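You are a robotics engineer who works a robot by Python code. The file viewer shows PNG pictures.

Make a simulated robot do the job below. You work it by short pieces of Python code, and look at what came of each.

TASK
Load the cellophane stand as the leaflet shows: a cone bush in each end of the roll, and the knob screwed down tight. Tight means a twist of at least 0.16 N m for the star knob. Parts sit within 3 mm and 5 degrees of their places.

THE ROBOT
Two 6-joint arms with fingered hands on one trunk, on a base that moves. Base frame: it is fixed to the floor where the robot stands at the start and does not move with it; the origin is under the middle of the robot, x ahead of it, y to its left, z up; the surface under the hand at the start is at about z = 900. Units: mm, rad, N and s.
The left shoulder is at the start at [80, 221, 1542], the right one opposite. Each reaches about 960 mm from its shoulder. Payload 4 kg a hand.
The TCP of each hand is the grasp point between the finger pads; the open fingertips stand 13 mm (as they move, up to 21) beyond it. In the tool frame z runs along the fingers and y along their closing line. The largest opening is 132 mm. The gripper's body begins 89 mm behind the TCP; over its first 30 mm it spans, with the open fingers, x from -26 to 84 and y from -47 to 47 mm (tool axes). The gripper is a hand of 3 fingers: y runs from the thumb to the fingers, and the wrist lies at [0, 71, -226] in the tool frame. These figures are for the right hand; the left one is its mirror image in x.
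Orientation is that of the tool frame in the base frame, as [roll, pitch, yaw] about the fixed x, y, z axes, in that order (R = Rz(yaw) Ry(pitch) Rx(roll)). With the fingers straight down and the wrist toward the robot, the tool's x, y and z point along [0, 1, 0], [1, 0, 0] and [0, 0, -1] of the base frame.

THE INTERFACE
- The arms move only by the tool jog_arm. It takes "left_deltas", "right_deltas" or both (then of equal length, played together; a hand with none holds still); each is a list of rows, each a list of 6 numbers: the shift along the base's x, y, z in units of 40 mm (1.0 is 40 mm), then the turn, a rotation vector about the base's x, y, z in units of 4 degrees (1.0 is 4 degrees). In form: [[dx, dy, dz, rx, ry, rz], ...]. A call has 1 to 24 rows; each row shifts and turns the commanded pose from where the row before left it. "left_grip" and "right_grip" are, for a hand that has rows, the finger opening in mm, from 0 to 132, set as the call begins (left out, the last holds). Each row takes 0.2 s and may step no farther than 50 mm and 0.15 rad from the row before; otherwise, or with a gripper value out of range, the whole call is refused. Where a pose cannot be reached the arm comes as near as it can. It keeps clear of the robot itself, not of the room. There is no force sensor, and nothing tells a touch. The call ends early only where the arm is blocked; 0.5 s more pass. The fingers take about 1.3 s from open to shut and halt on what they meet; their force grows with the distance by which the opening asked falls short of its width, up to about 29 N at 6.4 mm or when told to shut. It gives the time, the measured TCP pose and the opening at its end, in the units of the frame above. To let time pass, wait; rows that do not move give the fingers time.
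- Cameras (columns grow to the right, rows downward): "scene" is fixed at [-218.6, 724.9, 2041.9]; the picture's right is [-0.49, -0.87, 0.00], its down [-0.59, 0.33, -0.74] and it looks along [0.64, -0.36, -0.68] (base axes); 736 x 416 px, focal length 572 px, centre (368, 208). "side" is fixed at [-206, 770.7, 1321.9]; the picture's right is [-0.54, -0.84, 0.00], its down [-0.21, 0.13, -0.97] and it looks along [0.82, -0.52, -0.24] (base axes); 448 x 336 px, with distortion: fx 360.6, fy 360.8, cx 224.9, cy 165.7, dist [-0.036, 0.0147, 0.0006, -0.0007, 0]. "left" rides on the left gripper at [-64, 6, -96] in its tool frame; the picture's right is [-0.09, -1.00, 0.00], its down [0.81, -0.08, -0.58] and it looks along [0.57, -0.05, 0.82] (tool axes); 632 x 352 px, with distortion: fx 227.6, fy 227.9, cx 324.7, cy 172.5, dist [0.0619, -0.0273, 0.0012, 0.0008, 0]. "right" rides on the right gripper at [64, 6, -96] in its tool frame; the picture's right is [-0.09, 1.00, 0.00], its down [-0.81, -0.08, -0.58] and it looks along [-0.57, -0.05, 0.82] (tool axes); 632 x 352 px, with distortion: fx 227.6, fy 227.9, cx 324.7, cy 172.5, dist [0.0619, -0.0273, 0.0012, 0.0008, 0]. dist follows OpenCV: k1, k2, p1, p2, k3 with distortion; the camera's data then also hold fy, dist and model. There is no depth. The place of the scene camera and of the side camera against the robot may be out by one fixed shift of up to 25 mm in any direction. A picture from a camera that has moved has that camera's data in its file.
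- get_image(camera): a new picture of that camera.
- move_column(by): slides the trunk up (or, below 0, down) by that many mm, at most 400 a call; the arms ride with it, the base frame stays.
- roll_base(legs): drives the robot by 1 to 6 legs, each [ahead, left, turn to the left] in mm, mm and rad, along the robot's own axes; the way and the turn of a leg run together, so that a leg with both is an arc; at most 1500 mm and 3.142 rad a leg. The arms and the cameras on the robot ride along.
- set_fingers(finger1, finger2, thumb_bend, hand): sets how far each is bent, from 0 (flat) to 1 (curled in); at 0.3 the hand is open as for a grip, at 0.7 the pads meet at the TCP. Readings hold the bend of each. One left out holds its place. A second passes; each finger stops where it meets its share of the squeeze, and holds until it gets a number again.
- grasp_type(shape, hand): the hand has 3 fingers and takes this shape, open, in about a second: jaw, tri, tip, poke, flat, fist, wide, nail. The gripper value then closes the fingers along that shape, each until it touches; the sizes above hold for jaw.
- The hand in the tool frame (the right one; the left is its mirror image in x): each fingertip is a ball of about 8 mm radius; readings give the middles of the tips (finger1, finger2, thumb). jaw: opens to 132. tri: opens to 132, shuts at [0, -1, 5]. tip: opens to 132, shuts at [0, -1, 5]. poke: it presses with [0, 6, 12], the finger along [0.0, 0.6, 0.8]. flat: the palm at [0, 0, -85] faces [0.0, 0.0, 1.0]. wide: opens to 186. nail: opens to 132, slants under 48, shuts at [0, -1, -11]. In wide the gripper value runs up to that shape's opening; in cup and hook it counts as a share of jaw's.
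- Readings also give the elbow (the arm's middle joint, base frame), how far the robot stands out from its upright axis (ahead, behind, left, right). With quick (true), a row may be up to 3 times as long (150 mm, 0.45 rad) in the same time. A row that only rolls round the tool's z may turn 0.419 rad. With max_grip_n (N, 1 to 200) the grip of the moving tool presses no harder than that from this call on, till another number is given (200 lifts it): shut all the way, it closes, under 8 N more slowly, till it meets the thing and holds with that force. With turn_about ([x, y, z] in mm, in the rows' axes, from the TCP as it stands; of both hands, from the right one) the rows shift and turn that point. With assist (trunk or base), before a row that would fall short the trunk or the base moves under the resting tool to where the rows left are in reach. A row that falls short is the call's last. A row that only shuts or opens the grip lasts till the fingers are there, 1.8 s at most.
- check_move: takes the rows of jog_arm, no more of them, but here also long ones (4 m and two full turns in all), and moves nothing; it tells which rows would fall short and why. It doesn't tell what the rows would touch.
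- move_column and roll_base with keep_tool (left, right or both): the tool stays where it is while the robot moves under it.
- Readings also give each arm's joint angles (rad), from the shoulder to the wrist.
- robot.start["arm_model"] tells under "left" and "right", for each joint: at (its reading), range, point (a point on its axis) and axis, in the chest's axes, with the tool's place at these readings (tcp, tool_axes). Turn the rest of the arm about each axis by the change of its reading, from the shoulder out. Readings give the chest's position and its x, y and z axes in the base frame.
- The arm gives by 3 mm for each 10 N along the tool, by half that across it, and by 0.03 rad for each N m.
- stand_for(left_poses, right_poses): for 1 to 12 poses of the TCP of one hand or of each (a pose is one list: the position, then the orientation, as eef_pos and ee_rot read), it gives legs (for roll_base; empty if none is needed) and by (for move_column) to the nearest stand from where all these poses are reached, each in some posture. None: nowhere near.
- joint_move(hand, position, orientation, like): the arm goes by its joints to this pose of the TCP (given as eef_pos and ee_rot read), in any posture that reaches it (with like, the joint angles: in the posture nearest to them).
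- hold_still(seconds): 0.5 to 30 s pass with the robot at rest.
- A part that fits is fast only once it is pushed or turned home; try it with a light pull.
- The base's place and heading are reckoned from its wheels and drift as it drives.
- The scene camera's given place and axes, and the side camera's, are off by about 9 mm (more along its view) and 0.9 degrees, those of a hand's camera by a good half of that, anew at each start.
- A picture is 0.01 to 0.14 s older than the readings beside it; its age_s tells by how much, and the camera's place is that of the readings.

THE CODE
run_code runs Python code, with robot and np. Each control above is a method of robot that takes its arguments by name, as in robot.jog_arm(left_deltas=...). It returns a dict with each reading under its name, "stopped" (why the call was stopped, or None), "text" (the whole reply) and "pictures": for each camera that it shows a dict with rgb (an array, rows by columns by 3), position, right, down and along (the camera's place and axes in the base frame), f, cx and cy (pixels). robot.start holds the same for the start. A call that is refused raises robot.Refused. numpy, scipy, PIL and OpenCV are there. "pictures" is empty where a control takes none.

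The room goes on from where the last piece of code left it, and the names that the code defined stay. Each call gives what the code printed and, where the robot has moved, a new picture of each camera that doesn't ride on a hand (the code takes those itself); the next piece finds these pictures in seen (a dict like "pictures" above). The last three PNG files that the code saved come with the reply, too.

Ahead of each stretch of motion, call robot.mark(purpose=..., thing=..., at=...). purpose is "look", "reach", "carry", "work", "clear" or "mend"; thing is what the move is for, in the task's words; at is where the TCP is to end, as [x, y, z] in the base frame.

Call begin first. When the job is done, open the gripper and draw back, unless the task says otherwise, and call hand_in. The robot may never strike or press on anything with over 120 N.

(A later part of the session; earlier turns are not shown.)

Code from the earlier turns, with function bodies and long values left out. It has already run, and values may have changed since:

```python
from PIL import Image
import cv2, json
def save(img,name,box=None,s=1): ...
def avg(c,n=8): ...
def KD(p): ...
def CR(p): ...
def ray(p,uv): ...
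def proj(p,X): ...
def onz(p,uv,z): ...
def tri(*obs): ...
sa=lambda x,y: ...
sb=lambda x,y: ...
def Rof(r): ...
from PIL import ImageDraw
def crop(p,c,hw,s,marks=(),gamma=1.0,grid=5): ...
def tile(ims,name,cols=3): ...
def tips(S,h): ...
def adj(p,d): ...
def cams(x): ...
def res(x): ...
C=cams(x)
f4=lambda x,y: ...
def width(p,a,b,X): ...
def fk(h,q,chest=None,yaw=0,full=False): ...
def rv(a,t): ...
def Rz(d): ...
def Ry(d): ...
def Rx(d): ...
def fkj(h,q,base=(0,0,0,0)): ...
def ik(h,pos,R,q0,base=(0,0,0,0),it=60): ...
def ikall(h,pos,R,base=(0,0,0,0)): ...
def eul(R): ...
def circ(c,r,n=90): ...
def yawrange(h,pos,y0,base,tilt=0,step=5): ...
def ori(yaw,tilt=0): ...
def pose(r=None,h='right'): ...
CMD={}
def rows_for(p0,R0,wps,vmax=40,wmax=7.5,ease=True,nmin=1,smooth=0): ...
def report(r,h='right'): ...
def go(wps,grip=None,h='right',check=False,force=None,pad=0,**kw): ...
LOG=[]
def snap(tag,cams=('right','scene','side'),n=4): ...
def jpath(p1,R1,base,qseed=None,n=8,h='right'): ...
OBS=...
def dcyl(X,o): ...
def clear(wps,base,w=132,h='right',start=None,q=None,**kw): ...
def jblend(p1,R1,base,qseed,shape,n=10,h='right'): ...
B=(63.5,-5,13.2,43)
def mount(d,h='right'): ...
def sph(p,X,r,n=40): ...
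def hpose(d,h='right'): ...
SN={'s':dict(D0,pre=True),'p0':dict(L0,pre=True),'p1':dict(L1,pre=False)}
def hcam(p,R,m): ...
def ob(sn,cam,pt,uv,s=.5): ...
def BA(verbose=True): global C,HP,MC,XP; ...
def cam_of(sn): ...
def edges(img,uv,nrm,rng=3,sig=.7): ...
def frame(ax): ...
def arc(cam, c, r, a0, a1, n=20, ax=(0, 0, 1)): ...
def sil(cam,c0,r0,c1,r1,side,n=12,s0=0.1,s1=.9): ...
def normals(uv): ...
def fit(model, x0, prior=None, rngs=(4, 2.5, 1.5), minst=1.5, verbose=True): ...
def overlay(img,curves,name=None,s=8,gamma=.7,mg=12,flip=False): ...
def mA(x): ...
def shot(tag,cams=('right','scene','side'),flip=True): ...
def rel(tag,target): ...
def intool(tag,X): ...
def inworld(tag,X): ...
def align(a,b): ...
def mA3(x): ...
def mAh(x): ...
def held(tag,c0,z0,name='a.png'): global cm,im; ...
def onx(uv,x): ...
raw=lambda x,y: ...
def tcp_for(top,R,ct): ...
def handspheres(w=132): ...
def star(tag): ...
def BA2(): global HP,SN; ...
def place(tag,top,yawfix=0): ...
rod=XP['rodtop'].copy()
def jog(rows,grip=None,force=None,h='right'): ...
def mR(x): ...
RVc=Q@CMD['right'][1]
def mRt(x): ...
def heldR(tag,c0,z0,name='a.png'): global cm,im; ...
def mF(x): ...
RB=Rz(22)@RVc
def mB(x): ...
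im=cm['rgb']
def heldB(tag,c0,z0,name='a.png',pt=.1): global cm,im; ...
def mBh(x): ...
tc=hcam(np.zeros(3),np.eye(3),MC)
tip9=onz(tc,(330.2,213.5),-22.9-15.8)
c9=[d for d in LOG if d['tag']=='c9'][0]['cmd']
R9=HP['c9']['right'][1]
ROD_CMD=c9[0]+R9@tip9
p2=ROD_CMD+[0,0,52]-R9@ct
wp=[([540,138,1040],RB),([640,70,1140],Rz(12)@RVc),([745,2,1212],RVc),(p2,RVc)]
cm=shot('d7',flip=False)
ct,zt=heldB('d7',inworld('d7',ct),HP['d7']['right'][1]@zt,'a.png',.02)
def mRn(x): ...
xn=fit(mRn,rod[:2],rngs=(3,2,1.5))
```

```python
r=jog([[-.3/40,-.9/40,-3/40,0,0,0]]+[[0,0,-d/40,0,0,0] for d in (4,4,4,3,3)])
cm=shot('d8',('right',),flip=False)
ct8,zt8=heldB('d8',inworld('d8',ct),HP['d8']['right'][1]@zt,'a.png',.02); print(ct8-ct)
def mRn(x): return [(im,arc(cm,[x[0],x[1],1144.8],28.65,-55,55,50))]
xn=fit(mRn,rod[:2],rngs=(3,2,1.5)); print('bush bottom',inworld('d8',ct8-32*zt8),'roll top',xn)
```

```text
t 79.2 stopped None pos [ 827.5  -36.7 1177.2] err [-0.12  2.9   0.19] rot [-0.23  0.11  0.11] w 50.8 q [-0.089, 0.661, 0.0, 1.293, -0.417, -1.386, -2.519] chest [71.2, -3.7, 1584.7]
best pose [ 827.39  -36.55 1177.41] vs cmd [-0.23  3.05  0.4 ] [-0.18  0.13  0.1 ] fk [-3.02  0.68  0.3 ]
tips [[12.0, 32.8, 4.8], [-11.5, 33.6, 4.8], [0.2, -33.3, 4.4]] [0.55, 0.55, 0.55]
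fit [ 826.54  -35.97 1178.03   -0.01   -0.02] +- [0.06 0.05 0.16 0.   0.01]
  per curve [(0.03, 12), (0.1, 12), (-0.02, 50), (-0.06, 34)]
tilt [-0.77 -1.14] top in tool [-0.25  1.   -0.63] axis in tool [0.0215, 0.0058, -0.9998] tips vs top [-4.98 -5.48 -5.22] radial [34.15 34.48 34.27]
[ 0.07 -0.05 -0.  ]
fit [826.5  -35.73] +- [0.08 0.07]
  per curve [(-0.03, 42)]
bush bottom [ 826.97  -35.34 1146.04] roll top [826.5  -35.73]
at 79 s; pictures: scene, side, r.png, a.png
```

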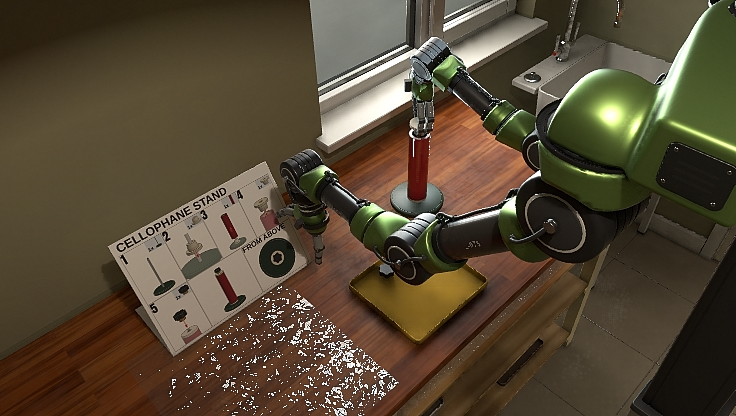

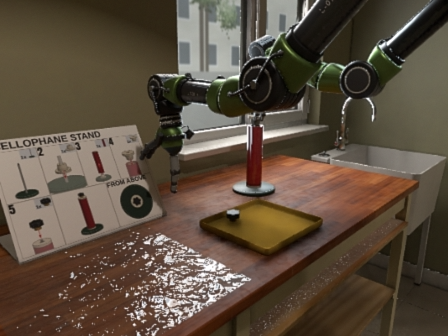

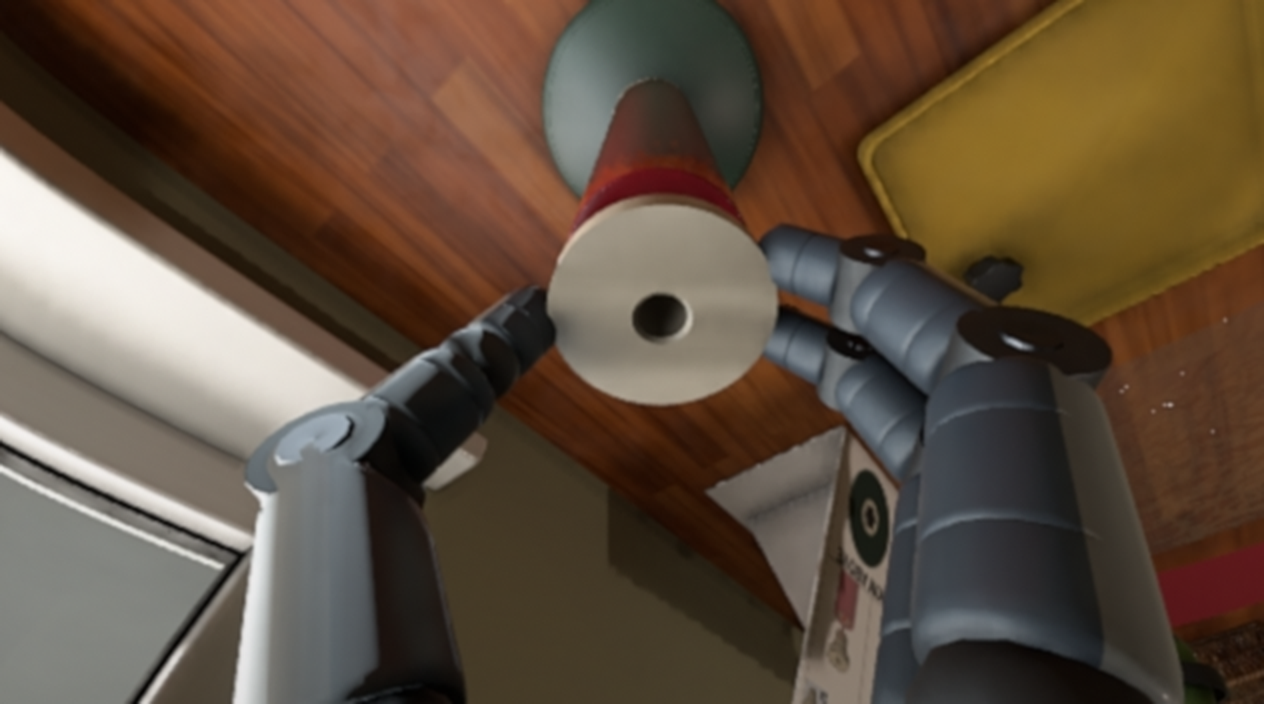

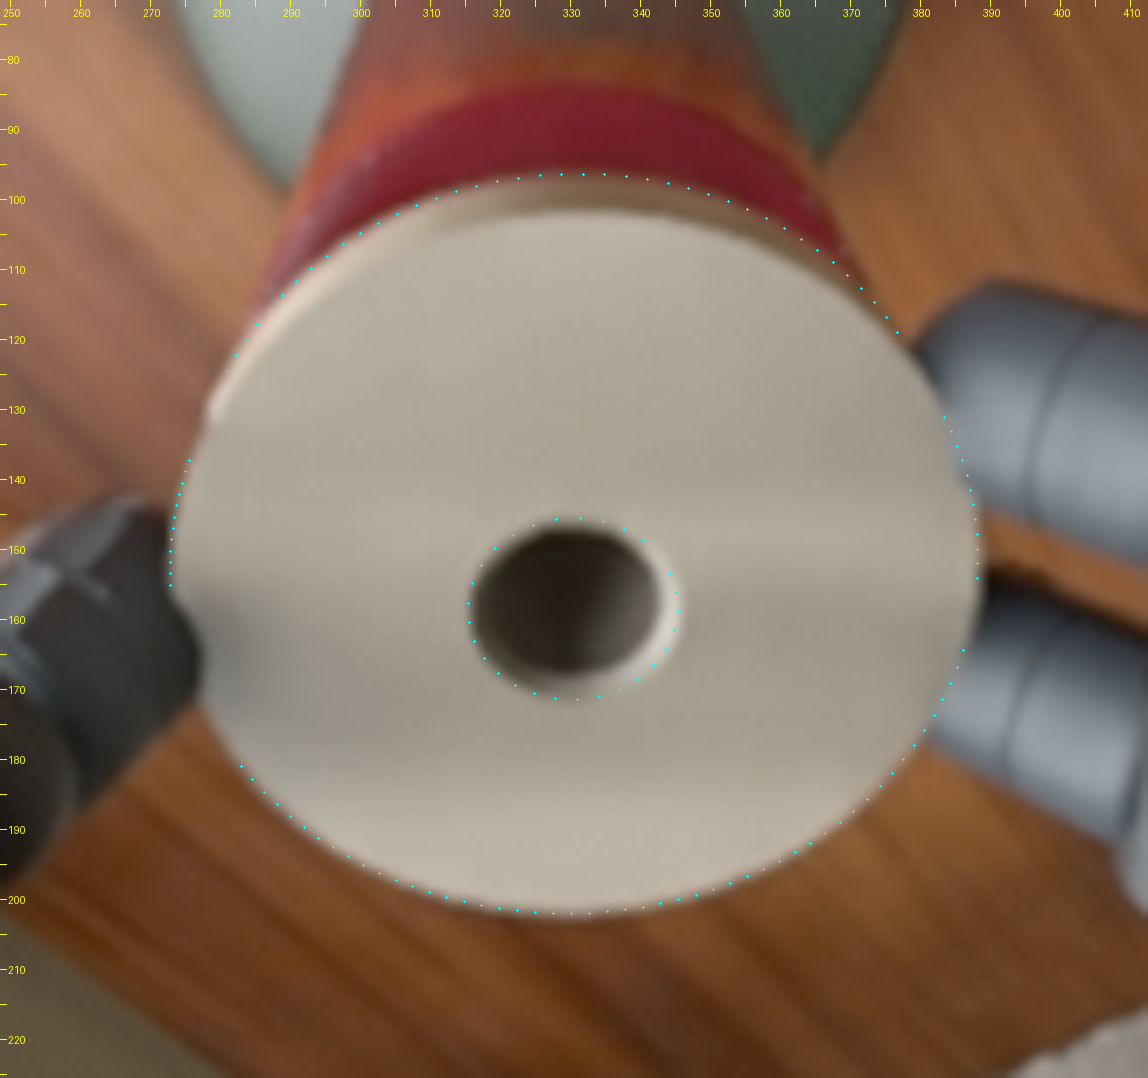

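```python
r=jog([[.1/40,.4/40,-4/40,0,0,0]]+[[0,0,-d/40,0,0,0] for d in (5,5,4,3.5,2.5,1.5)])
cm=shot('d9',flip=False)
ct9,zt9=heldB('d9',inworld('d9',ct8),HP['d9']['right'][1]@zt8,'a.png',.02); print(ct9-ct8)
ims=[]
for c in ['scene','side']:
    cc=dict(C[c],rgb=SN['d9'][c]['rgb'])
    ims.append(crop(cc,proj(cc,[*rod[:2],1150])[0],(24,24),14,[],.8))
tile(ims,'b.png',2)
```

```text
t 81.1 stopped None pos [ 826.4  -37.9 1151.8] err [-1.32  1.3   0.29] rot [-0.23  0.11  0.11] w 50.7 q [-0.091, 0.642, 0.0, 1.255, -0.422, -1.332, -2.494] chest [72.8, -3.2, 1585.1]
best pose [ 826.87  -37.51 1152.53] vs cmd [-0.85  1.69  1.03] [-0.25  0.09  0.11] fk [-3.45  1.61  1.99]
tips [[12.0, 32.8, 4.8], [-12.0, 32.6, 4.7], [0.1, -33.8, 4.0]] [0.55, 0.55, 0.55]
fit [ 826.48  -36.73 1153.38   -0.      0.  ] +- [0.06 0.05 0.16 0.   0.01]
  per curve [(-0.04, 12), (0.05, 12), (-0.0, 50), (-0.08, 33)]
tilt [-0.26  0.12] top in tool [-0.6   0.63 -0.84] axis in tool [-0.0013, 0.0038, -1.0] tips vs top [-5.54 -5.41 -4.98] radial [34.57 33.97 34.42]
[-0.35 -0.37 -0.22]
at 81 s; pictures: scene, side, r.png, a.png, b.png
```

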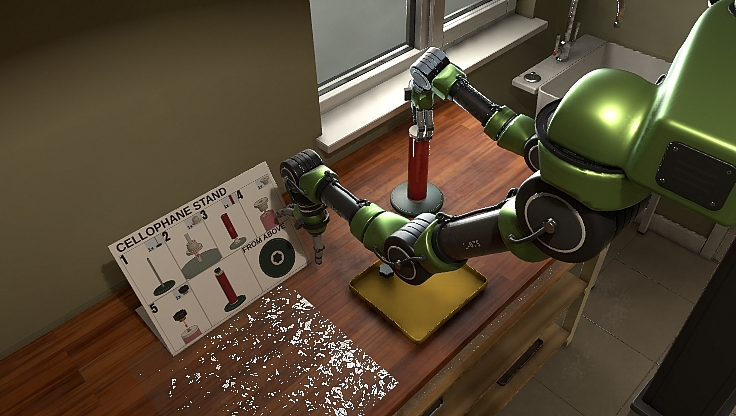

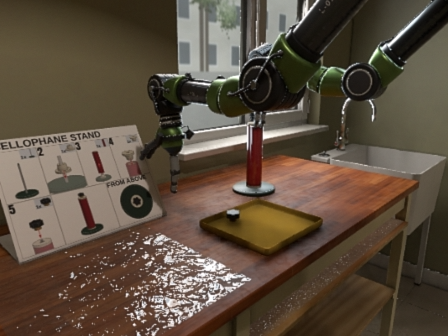

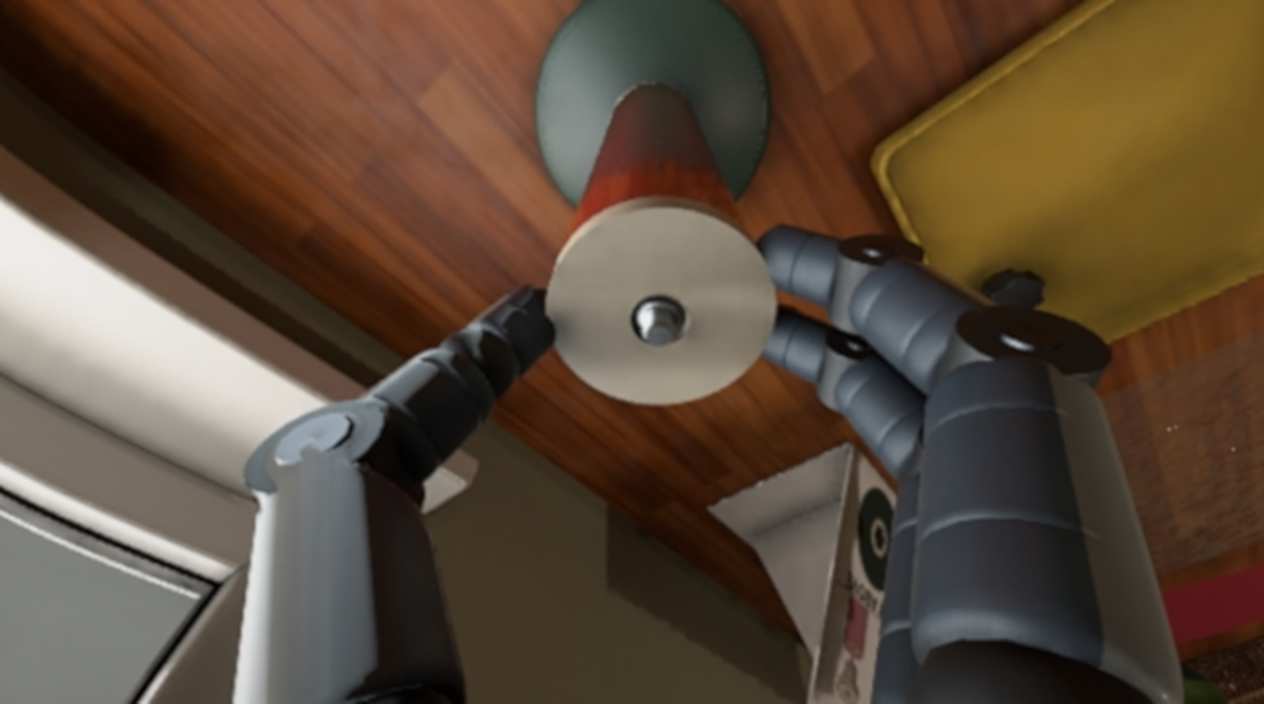

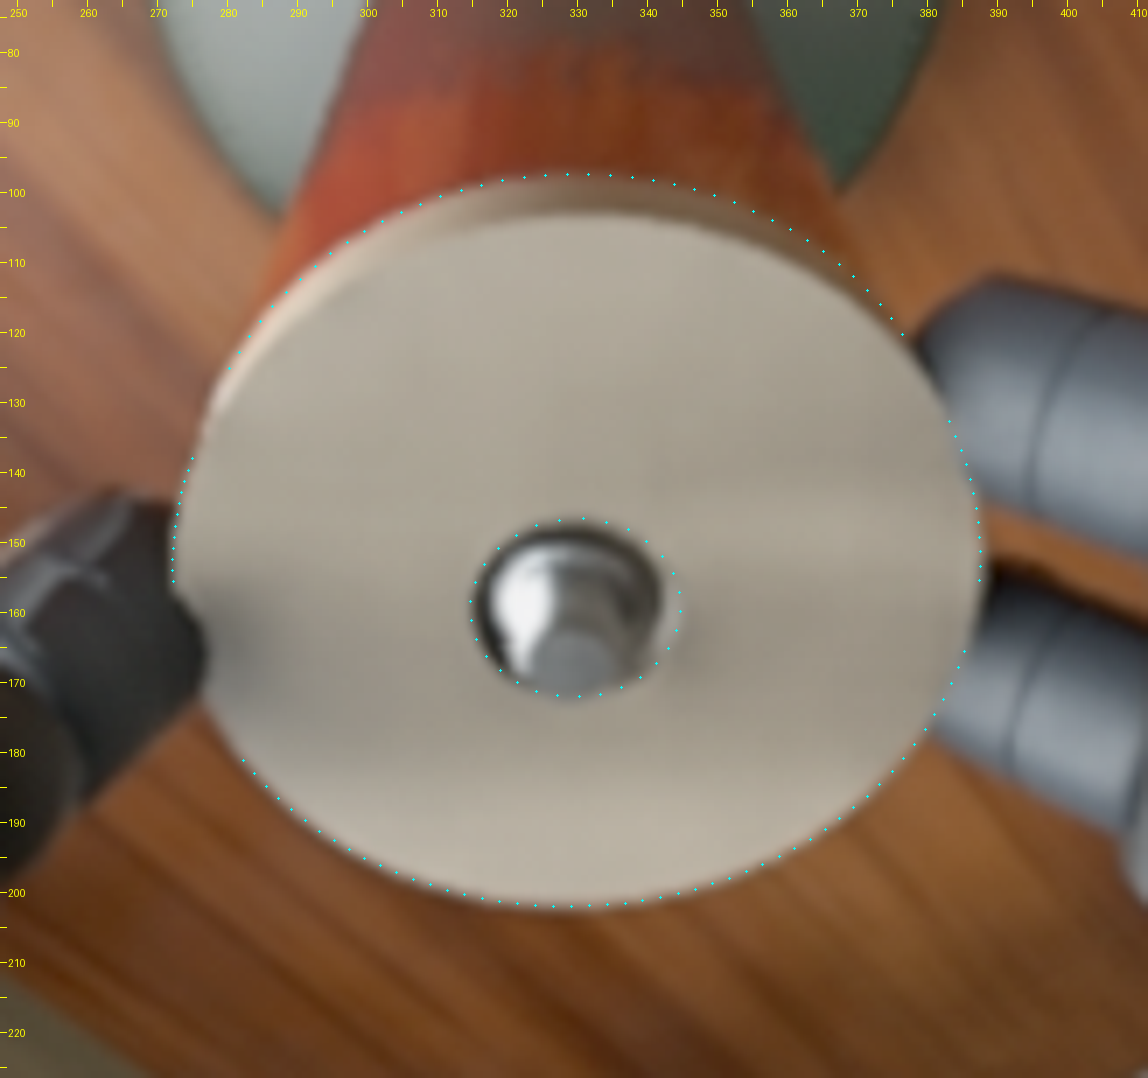

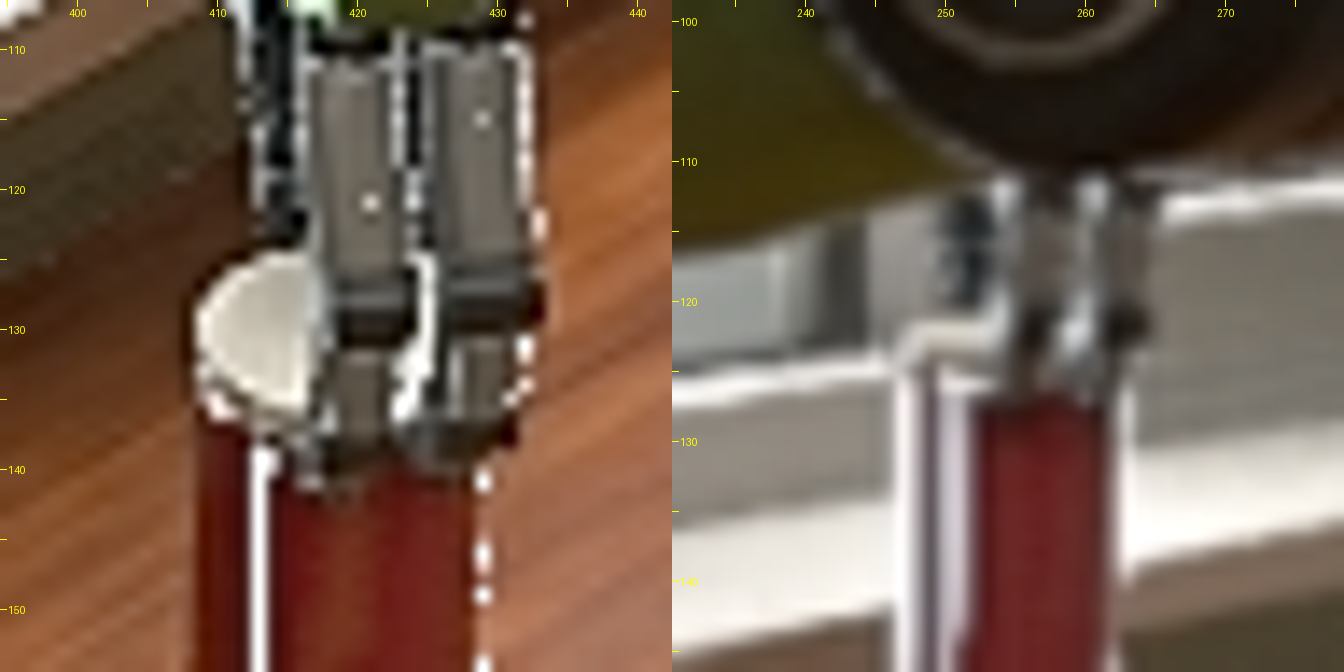

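```python
robot.mark(purpose='work',thing='upper cone bush',at=(CMD['right'][0]-[0,0,1.5]).tolist())
r=jog([[0,0,-1.5/40,0,0,0]])
cm=shot('d10',('right',),flip=False)
robot.mark(purpose='clear',thing='upper cone bush',at=(CMD['right'][0]+[0,0,50]).tolist())
r=jog([[0,0,.7/40,0,0,0],[0]*6,[0]*6],grip=74)
cm=shot('d11',flip=False)
def mBh(x):
    c=x[:3]; z=np.array([x[3],x[4],1.]); z/=np.linalg.norm(z)
    return [(im,arc(cm,c,29.2,62,298,90,z)),(im,arc(cm,c-8*z,29.2,-55,55,40,z))]
ctS,ztS=heldB('d11',inworld('d11',ct9),[0,0,1],'a.png',.02)
def rect(c,X,hw=32,s=8,g=.6):
    t=np.arange(-hw,hw,1/s); Y,Xx=np.meshgrid(-t,-t); G=np.c_[X[0]+Xx.ravel(),X[1]+Y.ravel(),np.full(Y.size,X[2])]
    uv=proj(c,G).astype(np.float32).reshape(len(t),len(t),2)
    a=cv2.remap(c['rgb'],uv[...,0],uv[...,1],cv2.INTER_CUBIC); im_=Image.fromarray((255*(a/255.)**g).astype(np.uint8)); d=ImageDraw.Draw(im_); m=hw*s
    d.line([m-6,m,m+6,m],fill='cyan'); d.line([m,m-6,m,m+6],fill='cyan')
    for r_ in (20,): d.ellipse([m-r_*s,m-r_*s,m+r_*s,m+r_*s],outline='cyan')
    return im_
kn=XP['knobtop']
tile([rect(cam_of(t),kn) for t in ('d1','d2','d5','c5')],'b.png',2)
tile([crop(cam_of(t),proj(cam_of(t),kn-[0,0,12])[0],24,12,[proj(cam_of(t),[kn,kn-[0,0,14],kn-[0,0,26]])],.6) for t in('a2','a7')],'c.png',2)
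```

```text
t 81.5 stopped None pos [ 826.7  -36.9 1150.7] err [-1.02  2.3   0.69] rot [-0.34  0.15  0.11] w 50.3 q [-0.091, 0.642, 0.0, 1.25, -0.422, -1.328, -2.492] chest [72.4, -3.4, 1585.1]
best pose [ 826.92  -36.69 1151.78] vs cmd [-0.8   2.51  1.78] [-0.3   0.18  0.16] fk [-3.26  1.79  1.75]
tips [[12.0, 32.8, 4.8], [-12.0, 32.6, 4.7], [0.1, -33.5, 4.7]] [0.55, 0.55, 0.55]
t 83.3 stopped None pos [ 826.7  -38.  1150.4] err [-1.02  1.2  -0.31] rot [-0.34  0.15  0.11] w 72.2 q [-0.089, 0.646, 0.0, 1.244, -0.422, -1.325, -2.492] chest [70.4, -2.4, 1585.0]
best pose [ 827.63  -37.43 1151.2 ] vs cmd [-0.09  1.77  0.5 ] [-0.29  0.12  0.14] fk [-1.53  0.97  1.46]
tips [[11.9, 44.1, 5.0], [-12.2, 44.7, 5.1], [-0.4, -45.6, 3.5]] [0.48, 0.48, 0.48]
fit [ 826.23  -36.6  1151.38   -0.     -0.  ] +- [0.05 0.05 0.12 0.   0.  ]
  per curve [(-0.0, 90), (0.01, 33)]
tilt [-0.09 -0.1 ] top in tool [-0.31  1.6  -0.18] axis in tool [0.0022, 0.0001, -1.0] tips vs top [-5.15 -5.3  -3.68] radial [44.23 44.71 47.2 ]
at 83 s; pictures: scene, side, a.png, b.png, c.png
```

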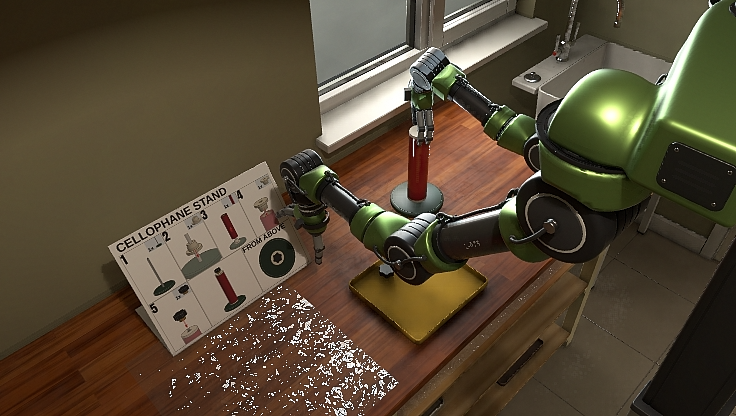

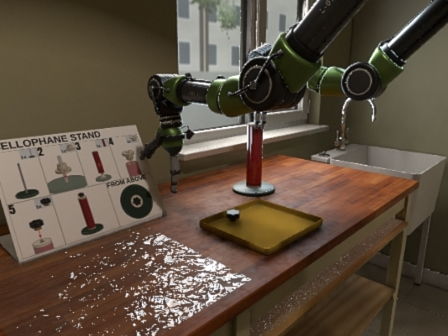

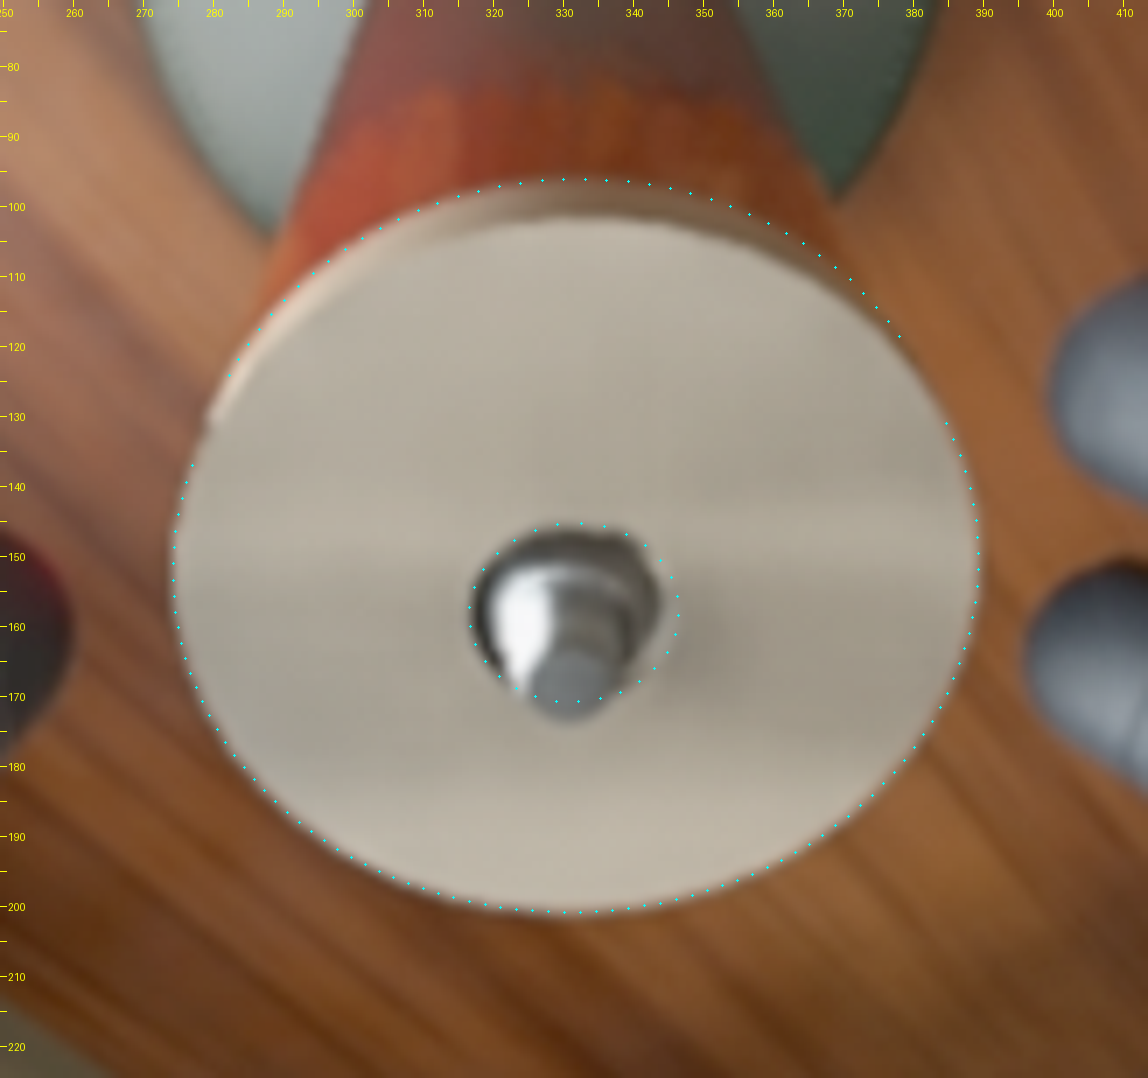

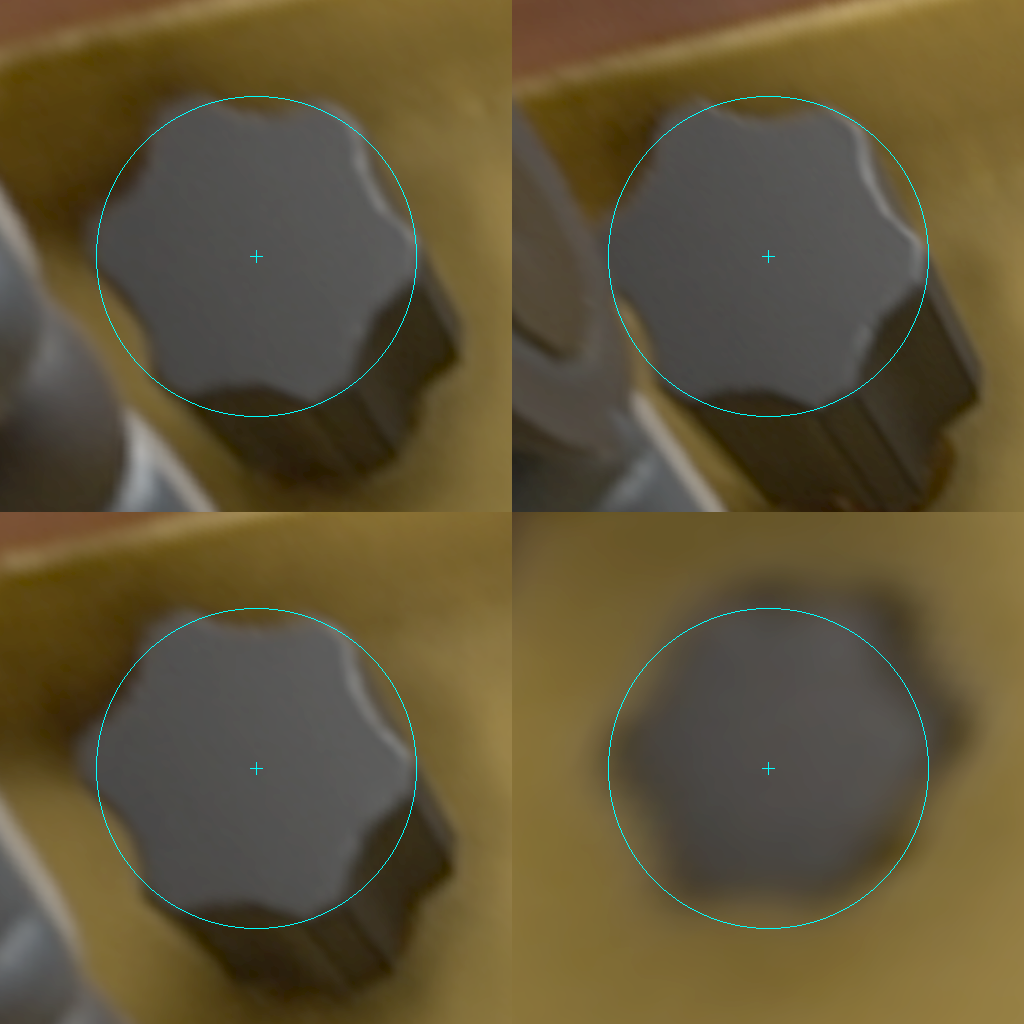

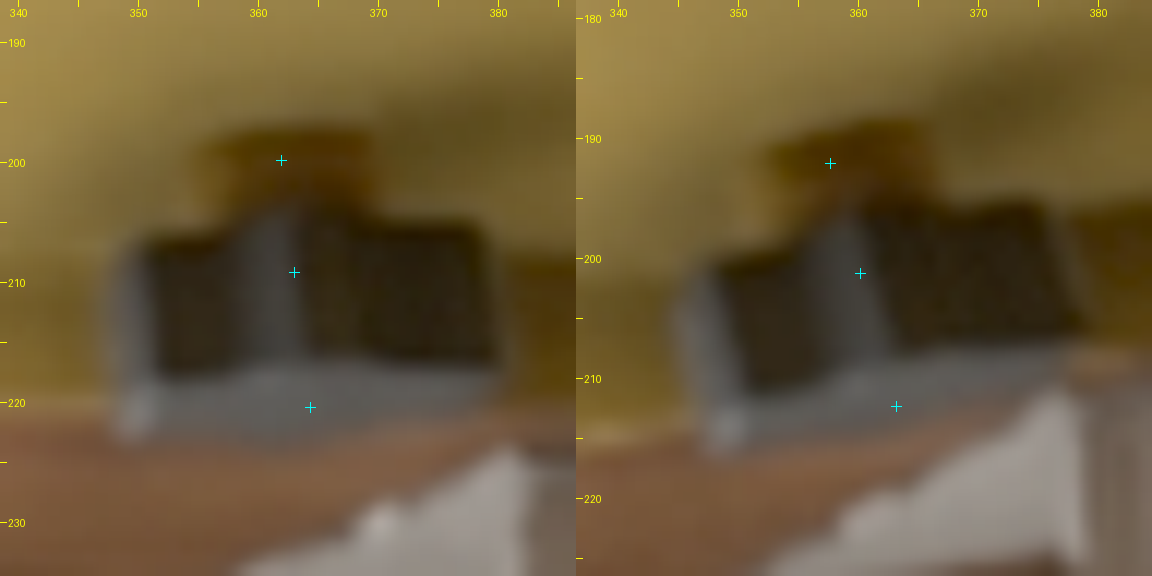

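```python
EXTRA=[]; OBS['roll']=(rod[:2],29.5,901,1152)
p,R=CMD['right']; RK=Rz(-12)@RVc
print('yaw',np.degrees(np.arctan2(RK[1,1],RK[0,1])))
kn=np.array([617.8,195.0,930.6])
pk=kn+[0,0,50]-RK@[0,3,0]
wp=[(p+[0,0,42],R),([785,5,1198],R),([700,95,1110],Rz(-4)@RVc),([640,168,1020],RK),(pk,RK)]
clear(wp+[(pk-[0,0,53],RK)],B,74,smooth=1); go(wp+[(pk-[0,0,53],RK)],check=True,smooth=1,vmax=32)
```

```text
yaw 147.99983138066753
clearance {'rod': 26, 'stand': 170, 'knob': 16, 'table': 13, 'cone': 191, 'roll': 7} unreached [] of 27 q end [-0.64  0.64  0.    0.59 -0.75 -1.21 -1.44]
17 rows every row is in reach
right fingertips at the last pose, as now bent (base frame): [[576.0, 207.0, 922.0], [588.0, 228.0, 922.0], [658.0, 170.0, 923.0]]
at 83 s; pictures: scene, side
```

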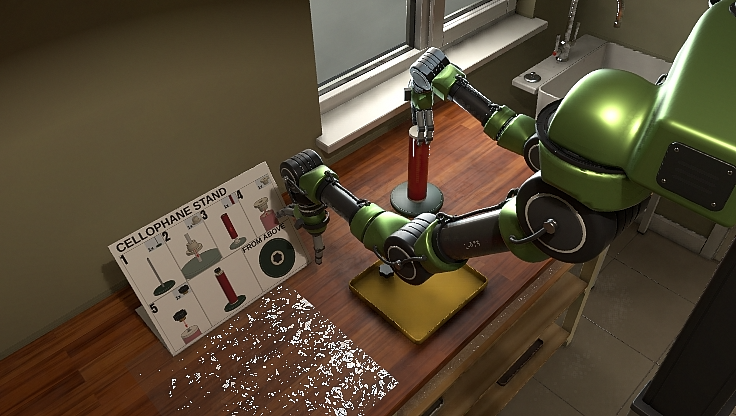

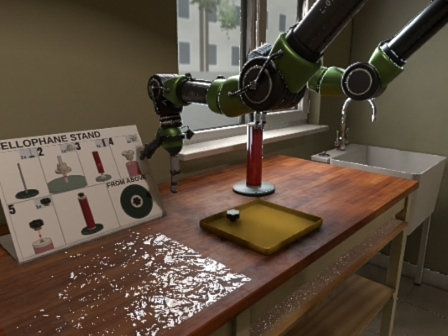

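```python
robot.mark(purpose='reach',thing='star knob',at=(pk-[0,0,53]).tolist())
r=go(wp,smooth=1,vmax=32,pad=1)
cm=shot('e1',flip=False); im=cm['rgb']
KS=dict(ro=20.7,ri=16.7,wt=8.)
def starr(a,ro,ri,wt):
    a=np.abs((a+30)%60-30); u=np.clip((30-a)/(30-wt),0,1); return ri+(ro-ri)*u**2
def starc(c,ph,z,a0=0,a1=360,n=120,ks=None):
    a,b,z=frame(z); t=np.linspace(a0,a1,n); r=starr(t-ph,*(ks if ks is not None else KS.values()))[:,None]; t=np.radians(t)
    return np.array(c)+r*(np.outer(np.cos(t),a)+np.outer(np.sin(t),b))
def mK(x): return [(im,proj(cm,starc([x[0],x[1],930.6],x[2],[0,0,1],ks=x[3:6])))]
xk=fit(mK,[617.8,195,28,20.7,16.7,8],prior=[3,3,5,1,1,3],rngs=(4,2.5,1.5))
overlay(im,[mK(xk)[0][1]],'a.png',12)
```

```text
t 87.7 stopped None pos [617.7 192.6 979.3] err [-2.64 -0.81 -1.3 ] rot [-0.36  0.12  0.02] w 72.2 q [-0.642, 0.541, 0.0, 0.918, -0.709, -1.393, -1.602] chest [70.1, -1.7, 1585.1]
best pose [618.   192.92 979.85] vs cmd [-2.34 -0.49 -0.76] [-0.33  0.1  -0.01] fk [-1.84 -1.58 -0.72]
tips [[11.9, 44.1, 5.0], [-12.2, 44.7, 5.1], [-0.4, -45.6, 3.5]] [0.48, 0.48, 0.48]
fit [617.7  194.77  28.33  20.41  16.83   7.01] +- [0.05 0.06 0.28 0.07 0.07 0.44]
  per curve [(0.0, 117)]
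at 88 s; pictures: scene, side, r.png, a.png
```

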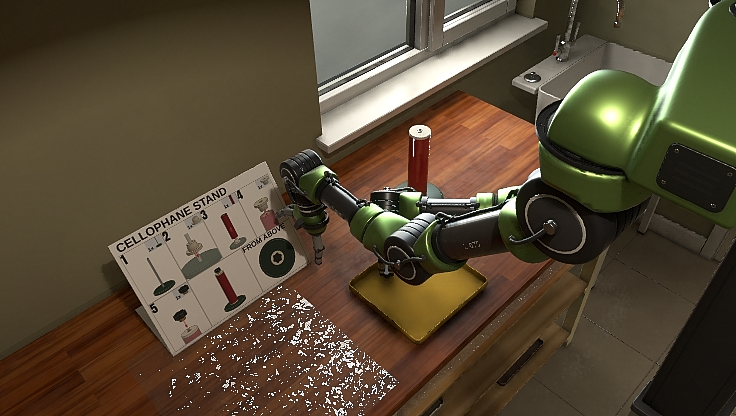

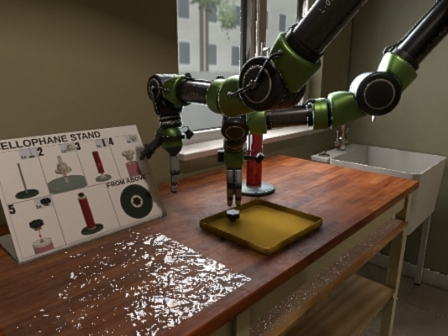

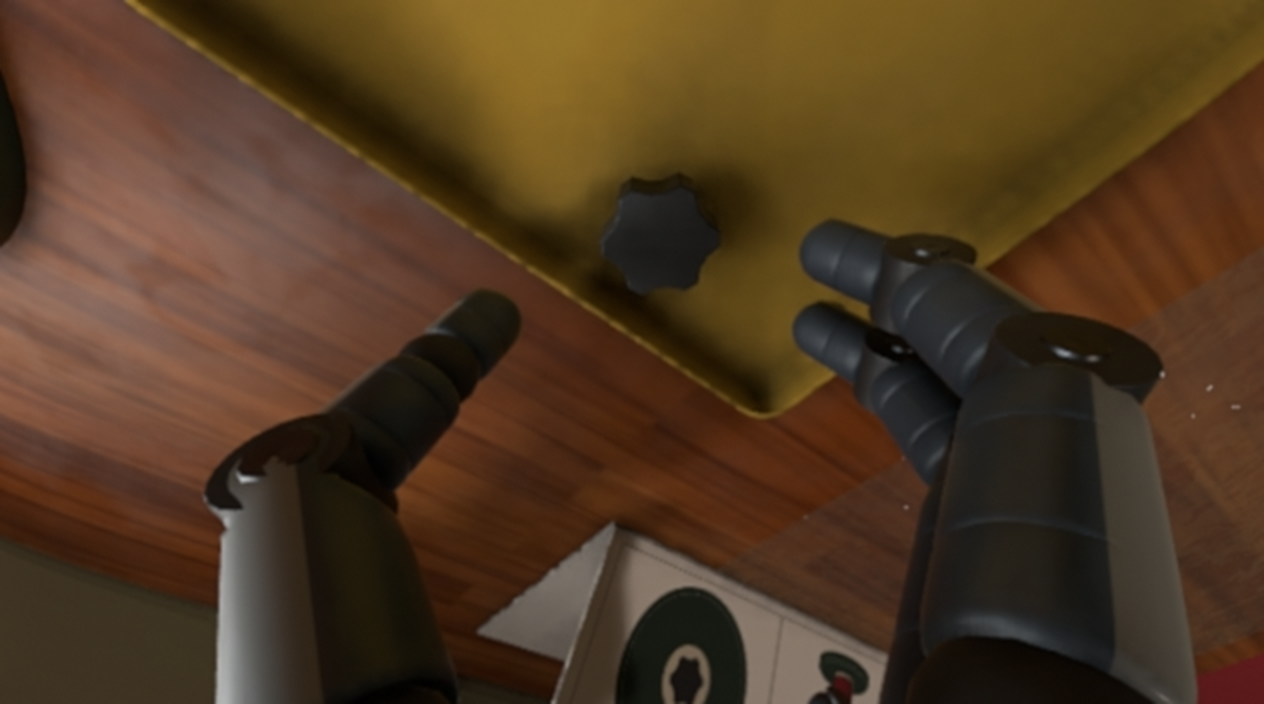

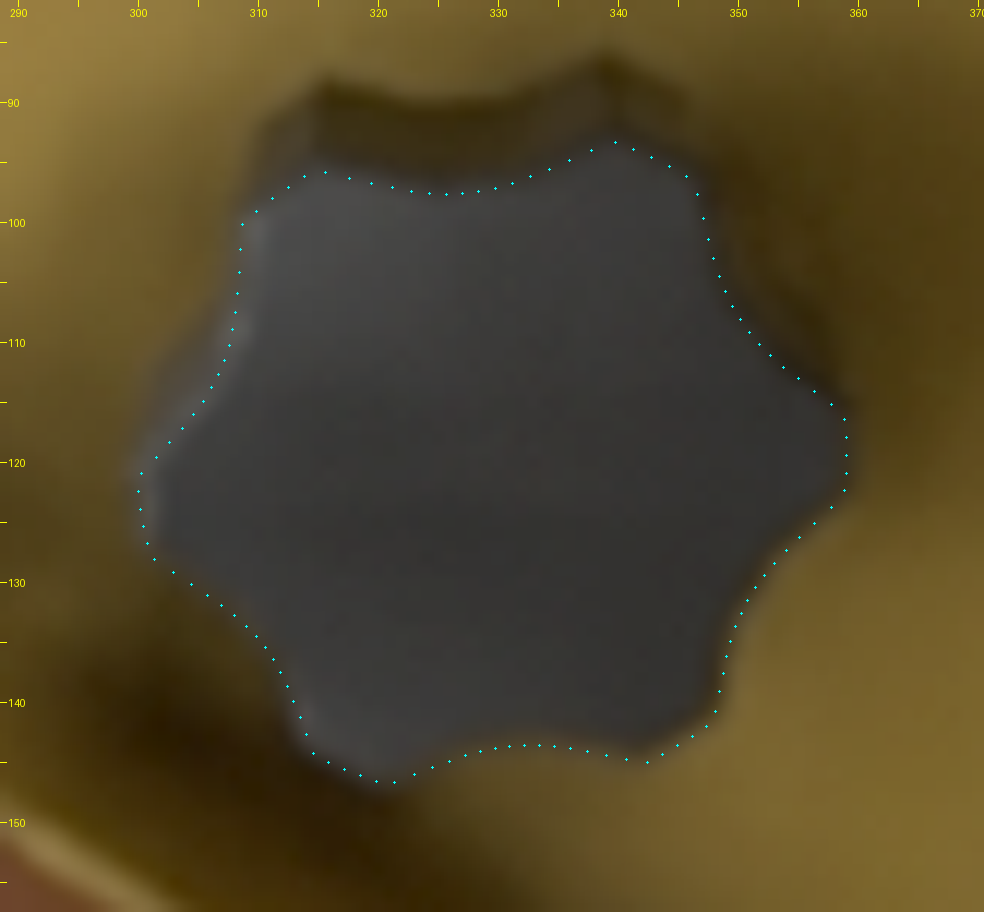

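```python
KS=dict(ro=xk[3],ri=xk[4],wt=xk[5])
g=np.array([xk[0],xk[1],930.6-3.0])-RK@[0,2.8,0]-[-.8,.7,0.2]; print(g)
r=go([(g,RK)],vmax=13,grip=48)
cm=shot('e2',('right',),flip=False)
def mKh(x): return [(im,proj(cm,starc(x[:3],x[5],[x[3],x[4],1],n=150)))]
def heldK(tag,c0,z0,ph,name='a.png',pt=.02,rngs=(4,2.5,1.5),quiet=False):
    global cm,im
    cm=cam_of(tag); im=cm['rgb']
    xh=fit(mKh,np.r_[c0,z0[0]/z0[2],z0[1]/z0[2],ph],prior=[3,3,3,pt,pt,10],rngs=rngs,minst=.8,verbose=not quiet); z=np.array([xh[3],xh[4],1.]); z/=np.linalg.norm(z)
    p,R=HP[tag]['right']; T=p+np.array(SN[tag]['r']['right_fingertips'])@R.T-xh[:3]; yaw=np.degrees(np.arctan2(R[1,1],R[0,1]))%360
    print('top',xh[:3],'tilt',np.degrees(xh[3:5]),'top in tool',intool(tag,xh[:3]),'phase',round(xh[5],1),'hand yaw',round(yaw,1),'rel',round((xh[5]-yaw+30)%60-30,1),'tips vs top',T@z,'radial',np.linalg.norm(T-np.outer(T@z,z),axis=1))
    if name: overlay(im,[c for i,c in mKh(xh)],name,7,mg=35)
    return intool(tag,xh[:3]),R.T@z,xh[5]
ct,zt,ph=heldK('e2',[xk[0],xk[1],930.6],[0,0,1],28.3,pt=.003)
```

```text
[620.87 192.59 927.4 ]
t 89.4 stopped None pos [621.6 194.7 927.1] err [ 0.73  2.11 -0.3 ] rot [-0.27  0.06  0.02] w 48.1 q [-0.641, 0.649, 0.0, 0.564, -0.754, -1.21, -1.435] chest [70.1, -1.8, 1585.1]
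best pose [621.95 194.76 927.44] vs cmd [1.08 2.17 0.04] [-0.29  0.01  0.05] fk [-0.6   0.54 -0.95]
tips [[12.2, 32.2, 4.9], [-12.4, 32.2, 5.2], [0.0, -33.2, 3.9]] [0.56, 0.55, 0.56]
fit [617.92 195.35 931.53   0.    -0.    28.45] +- [0.06 0.09 0.16 0.   0.   0.2 ]
  per curve [(-0.02, 143)]
top [617.92 195.35 931.53] tilt [ 0.17 -0.05] top in tool [ 1.63  3.71 -4.1 ] phase 28.4 hand yaw 148.0 rel 0.4 tips vs top [-9.21 -9.46 -7.75] radial [30.32 31.71 37.  ]
at 89 s; pictures: scene, side, r.png, a.png
```

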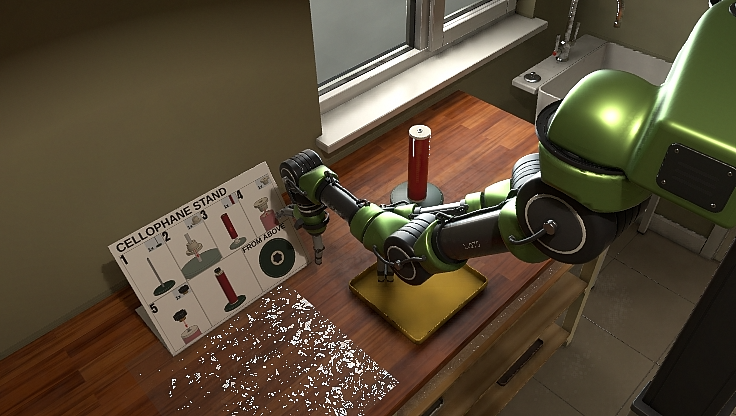

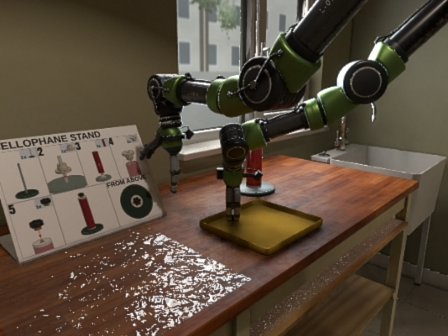

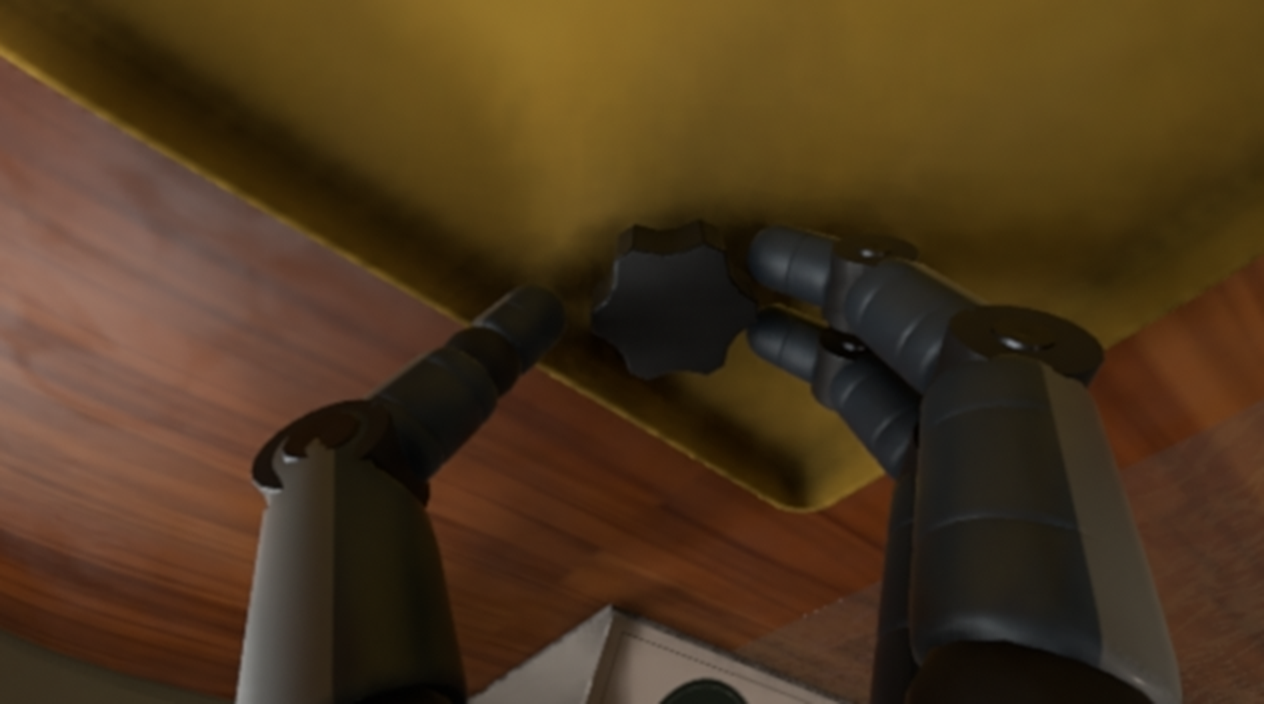

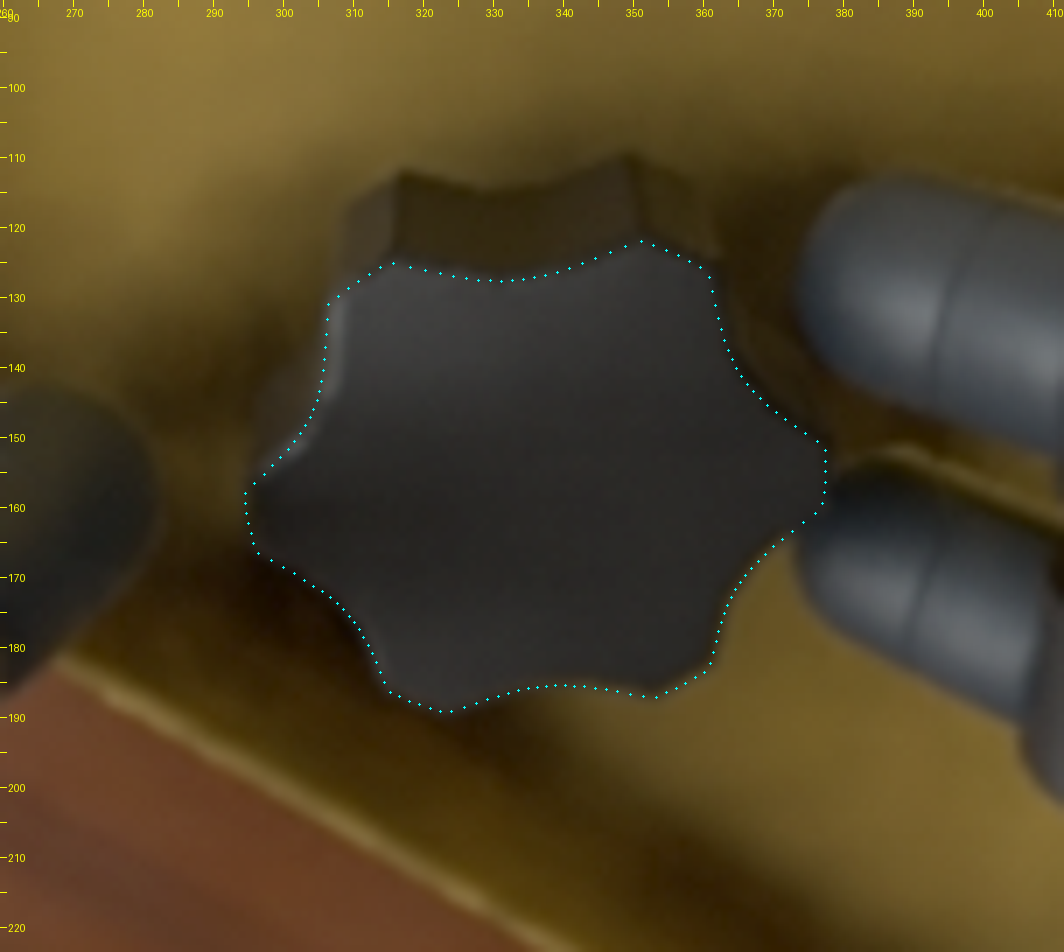

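```python
dv=HP['e2']['right'][1]@np.array([1.3,.8,-.8])
r=jog([np.r_[dv/40,0,0,0]])
r=jog([[0]*6]*3,grip=0,force=15)
cm=shot('e3',('right',),flip=False)
ct,zt,ph=heldK('e3',inworld('e3',[0.2,2.8,-3.3]),[0,0,1],ph)
```

```text
t 90.2 stopped None pos [619.5 193.3 927.2] err [-0.01  1.39 -1.  ] rot [-0.36  0.12  0.02] w 48.1 q [-0.641, 0.635, 0.0, 0.593, -0.75, -1.222, -1.445] chest [70.1, -1.8, 1585.1]
t 91.8 stopped None pos [619.4 193.3 927. ] err [-0.11  1.39 -1.2 ] rot [-0.36  0.12  0.02] w 34.2 q [-0.641, 0.635, 0.0, 0.593, -0.75, -1.222, -1.445] chest [70.2, -1.7, 1585.1]
best pose [619.58 193.89 927.92] vs cmd [ 0.08  1.98 -0.28] [-0.31  0.06  0.01] fk [-0.34 -0.11 -0.69]
tips [[11.2, 25.6, 5.6], [-11.7, 26.1, 4.6], [-0.1, -24.3, 2.6]] [0.6, 0.6, 0.6]
fit [618.35 195.1  932.25  -0.01   0.01  28.15] +- [0.08 0.11 0.22 0.01 0.01 0.19]
  per curve [(-0.01, 141)]
top [618.35 195.1  932.25] tilt [-0.36  0.41] top in tool [-0.37  1.68 -4.33] phase 28.1 hand yaw 148.0 rel 0.1 tips vs top [-9.82 -8.75 -7.09] radial [26.62 26.98 25.93]
at 92 s; pictures: scene, side, r.png, a.png
```

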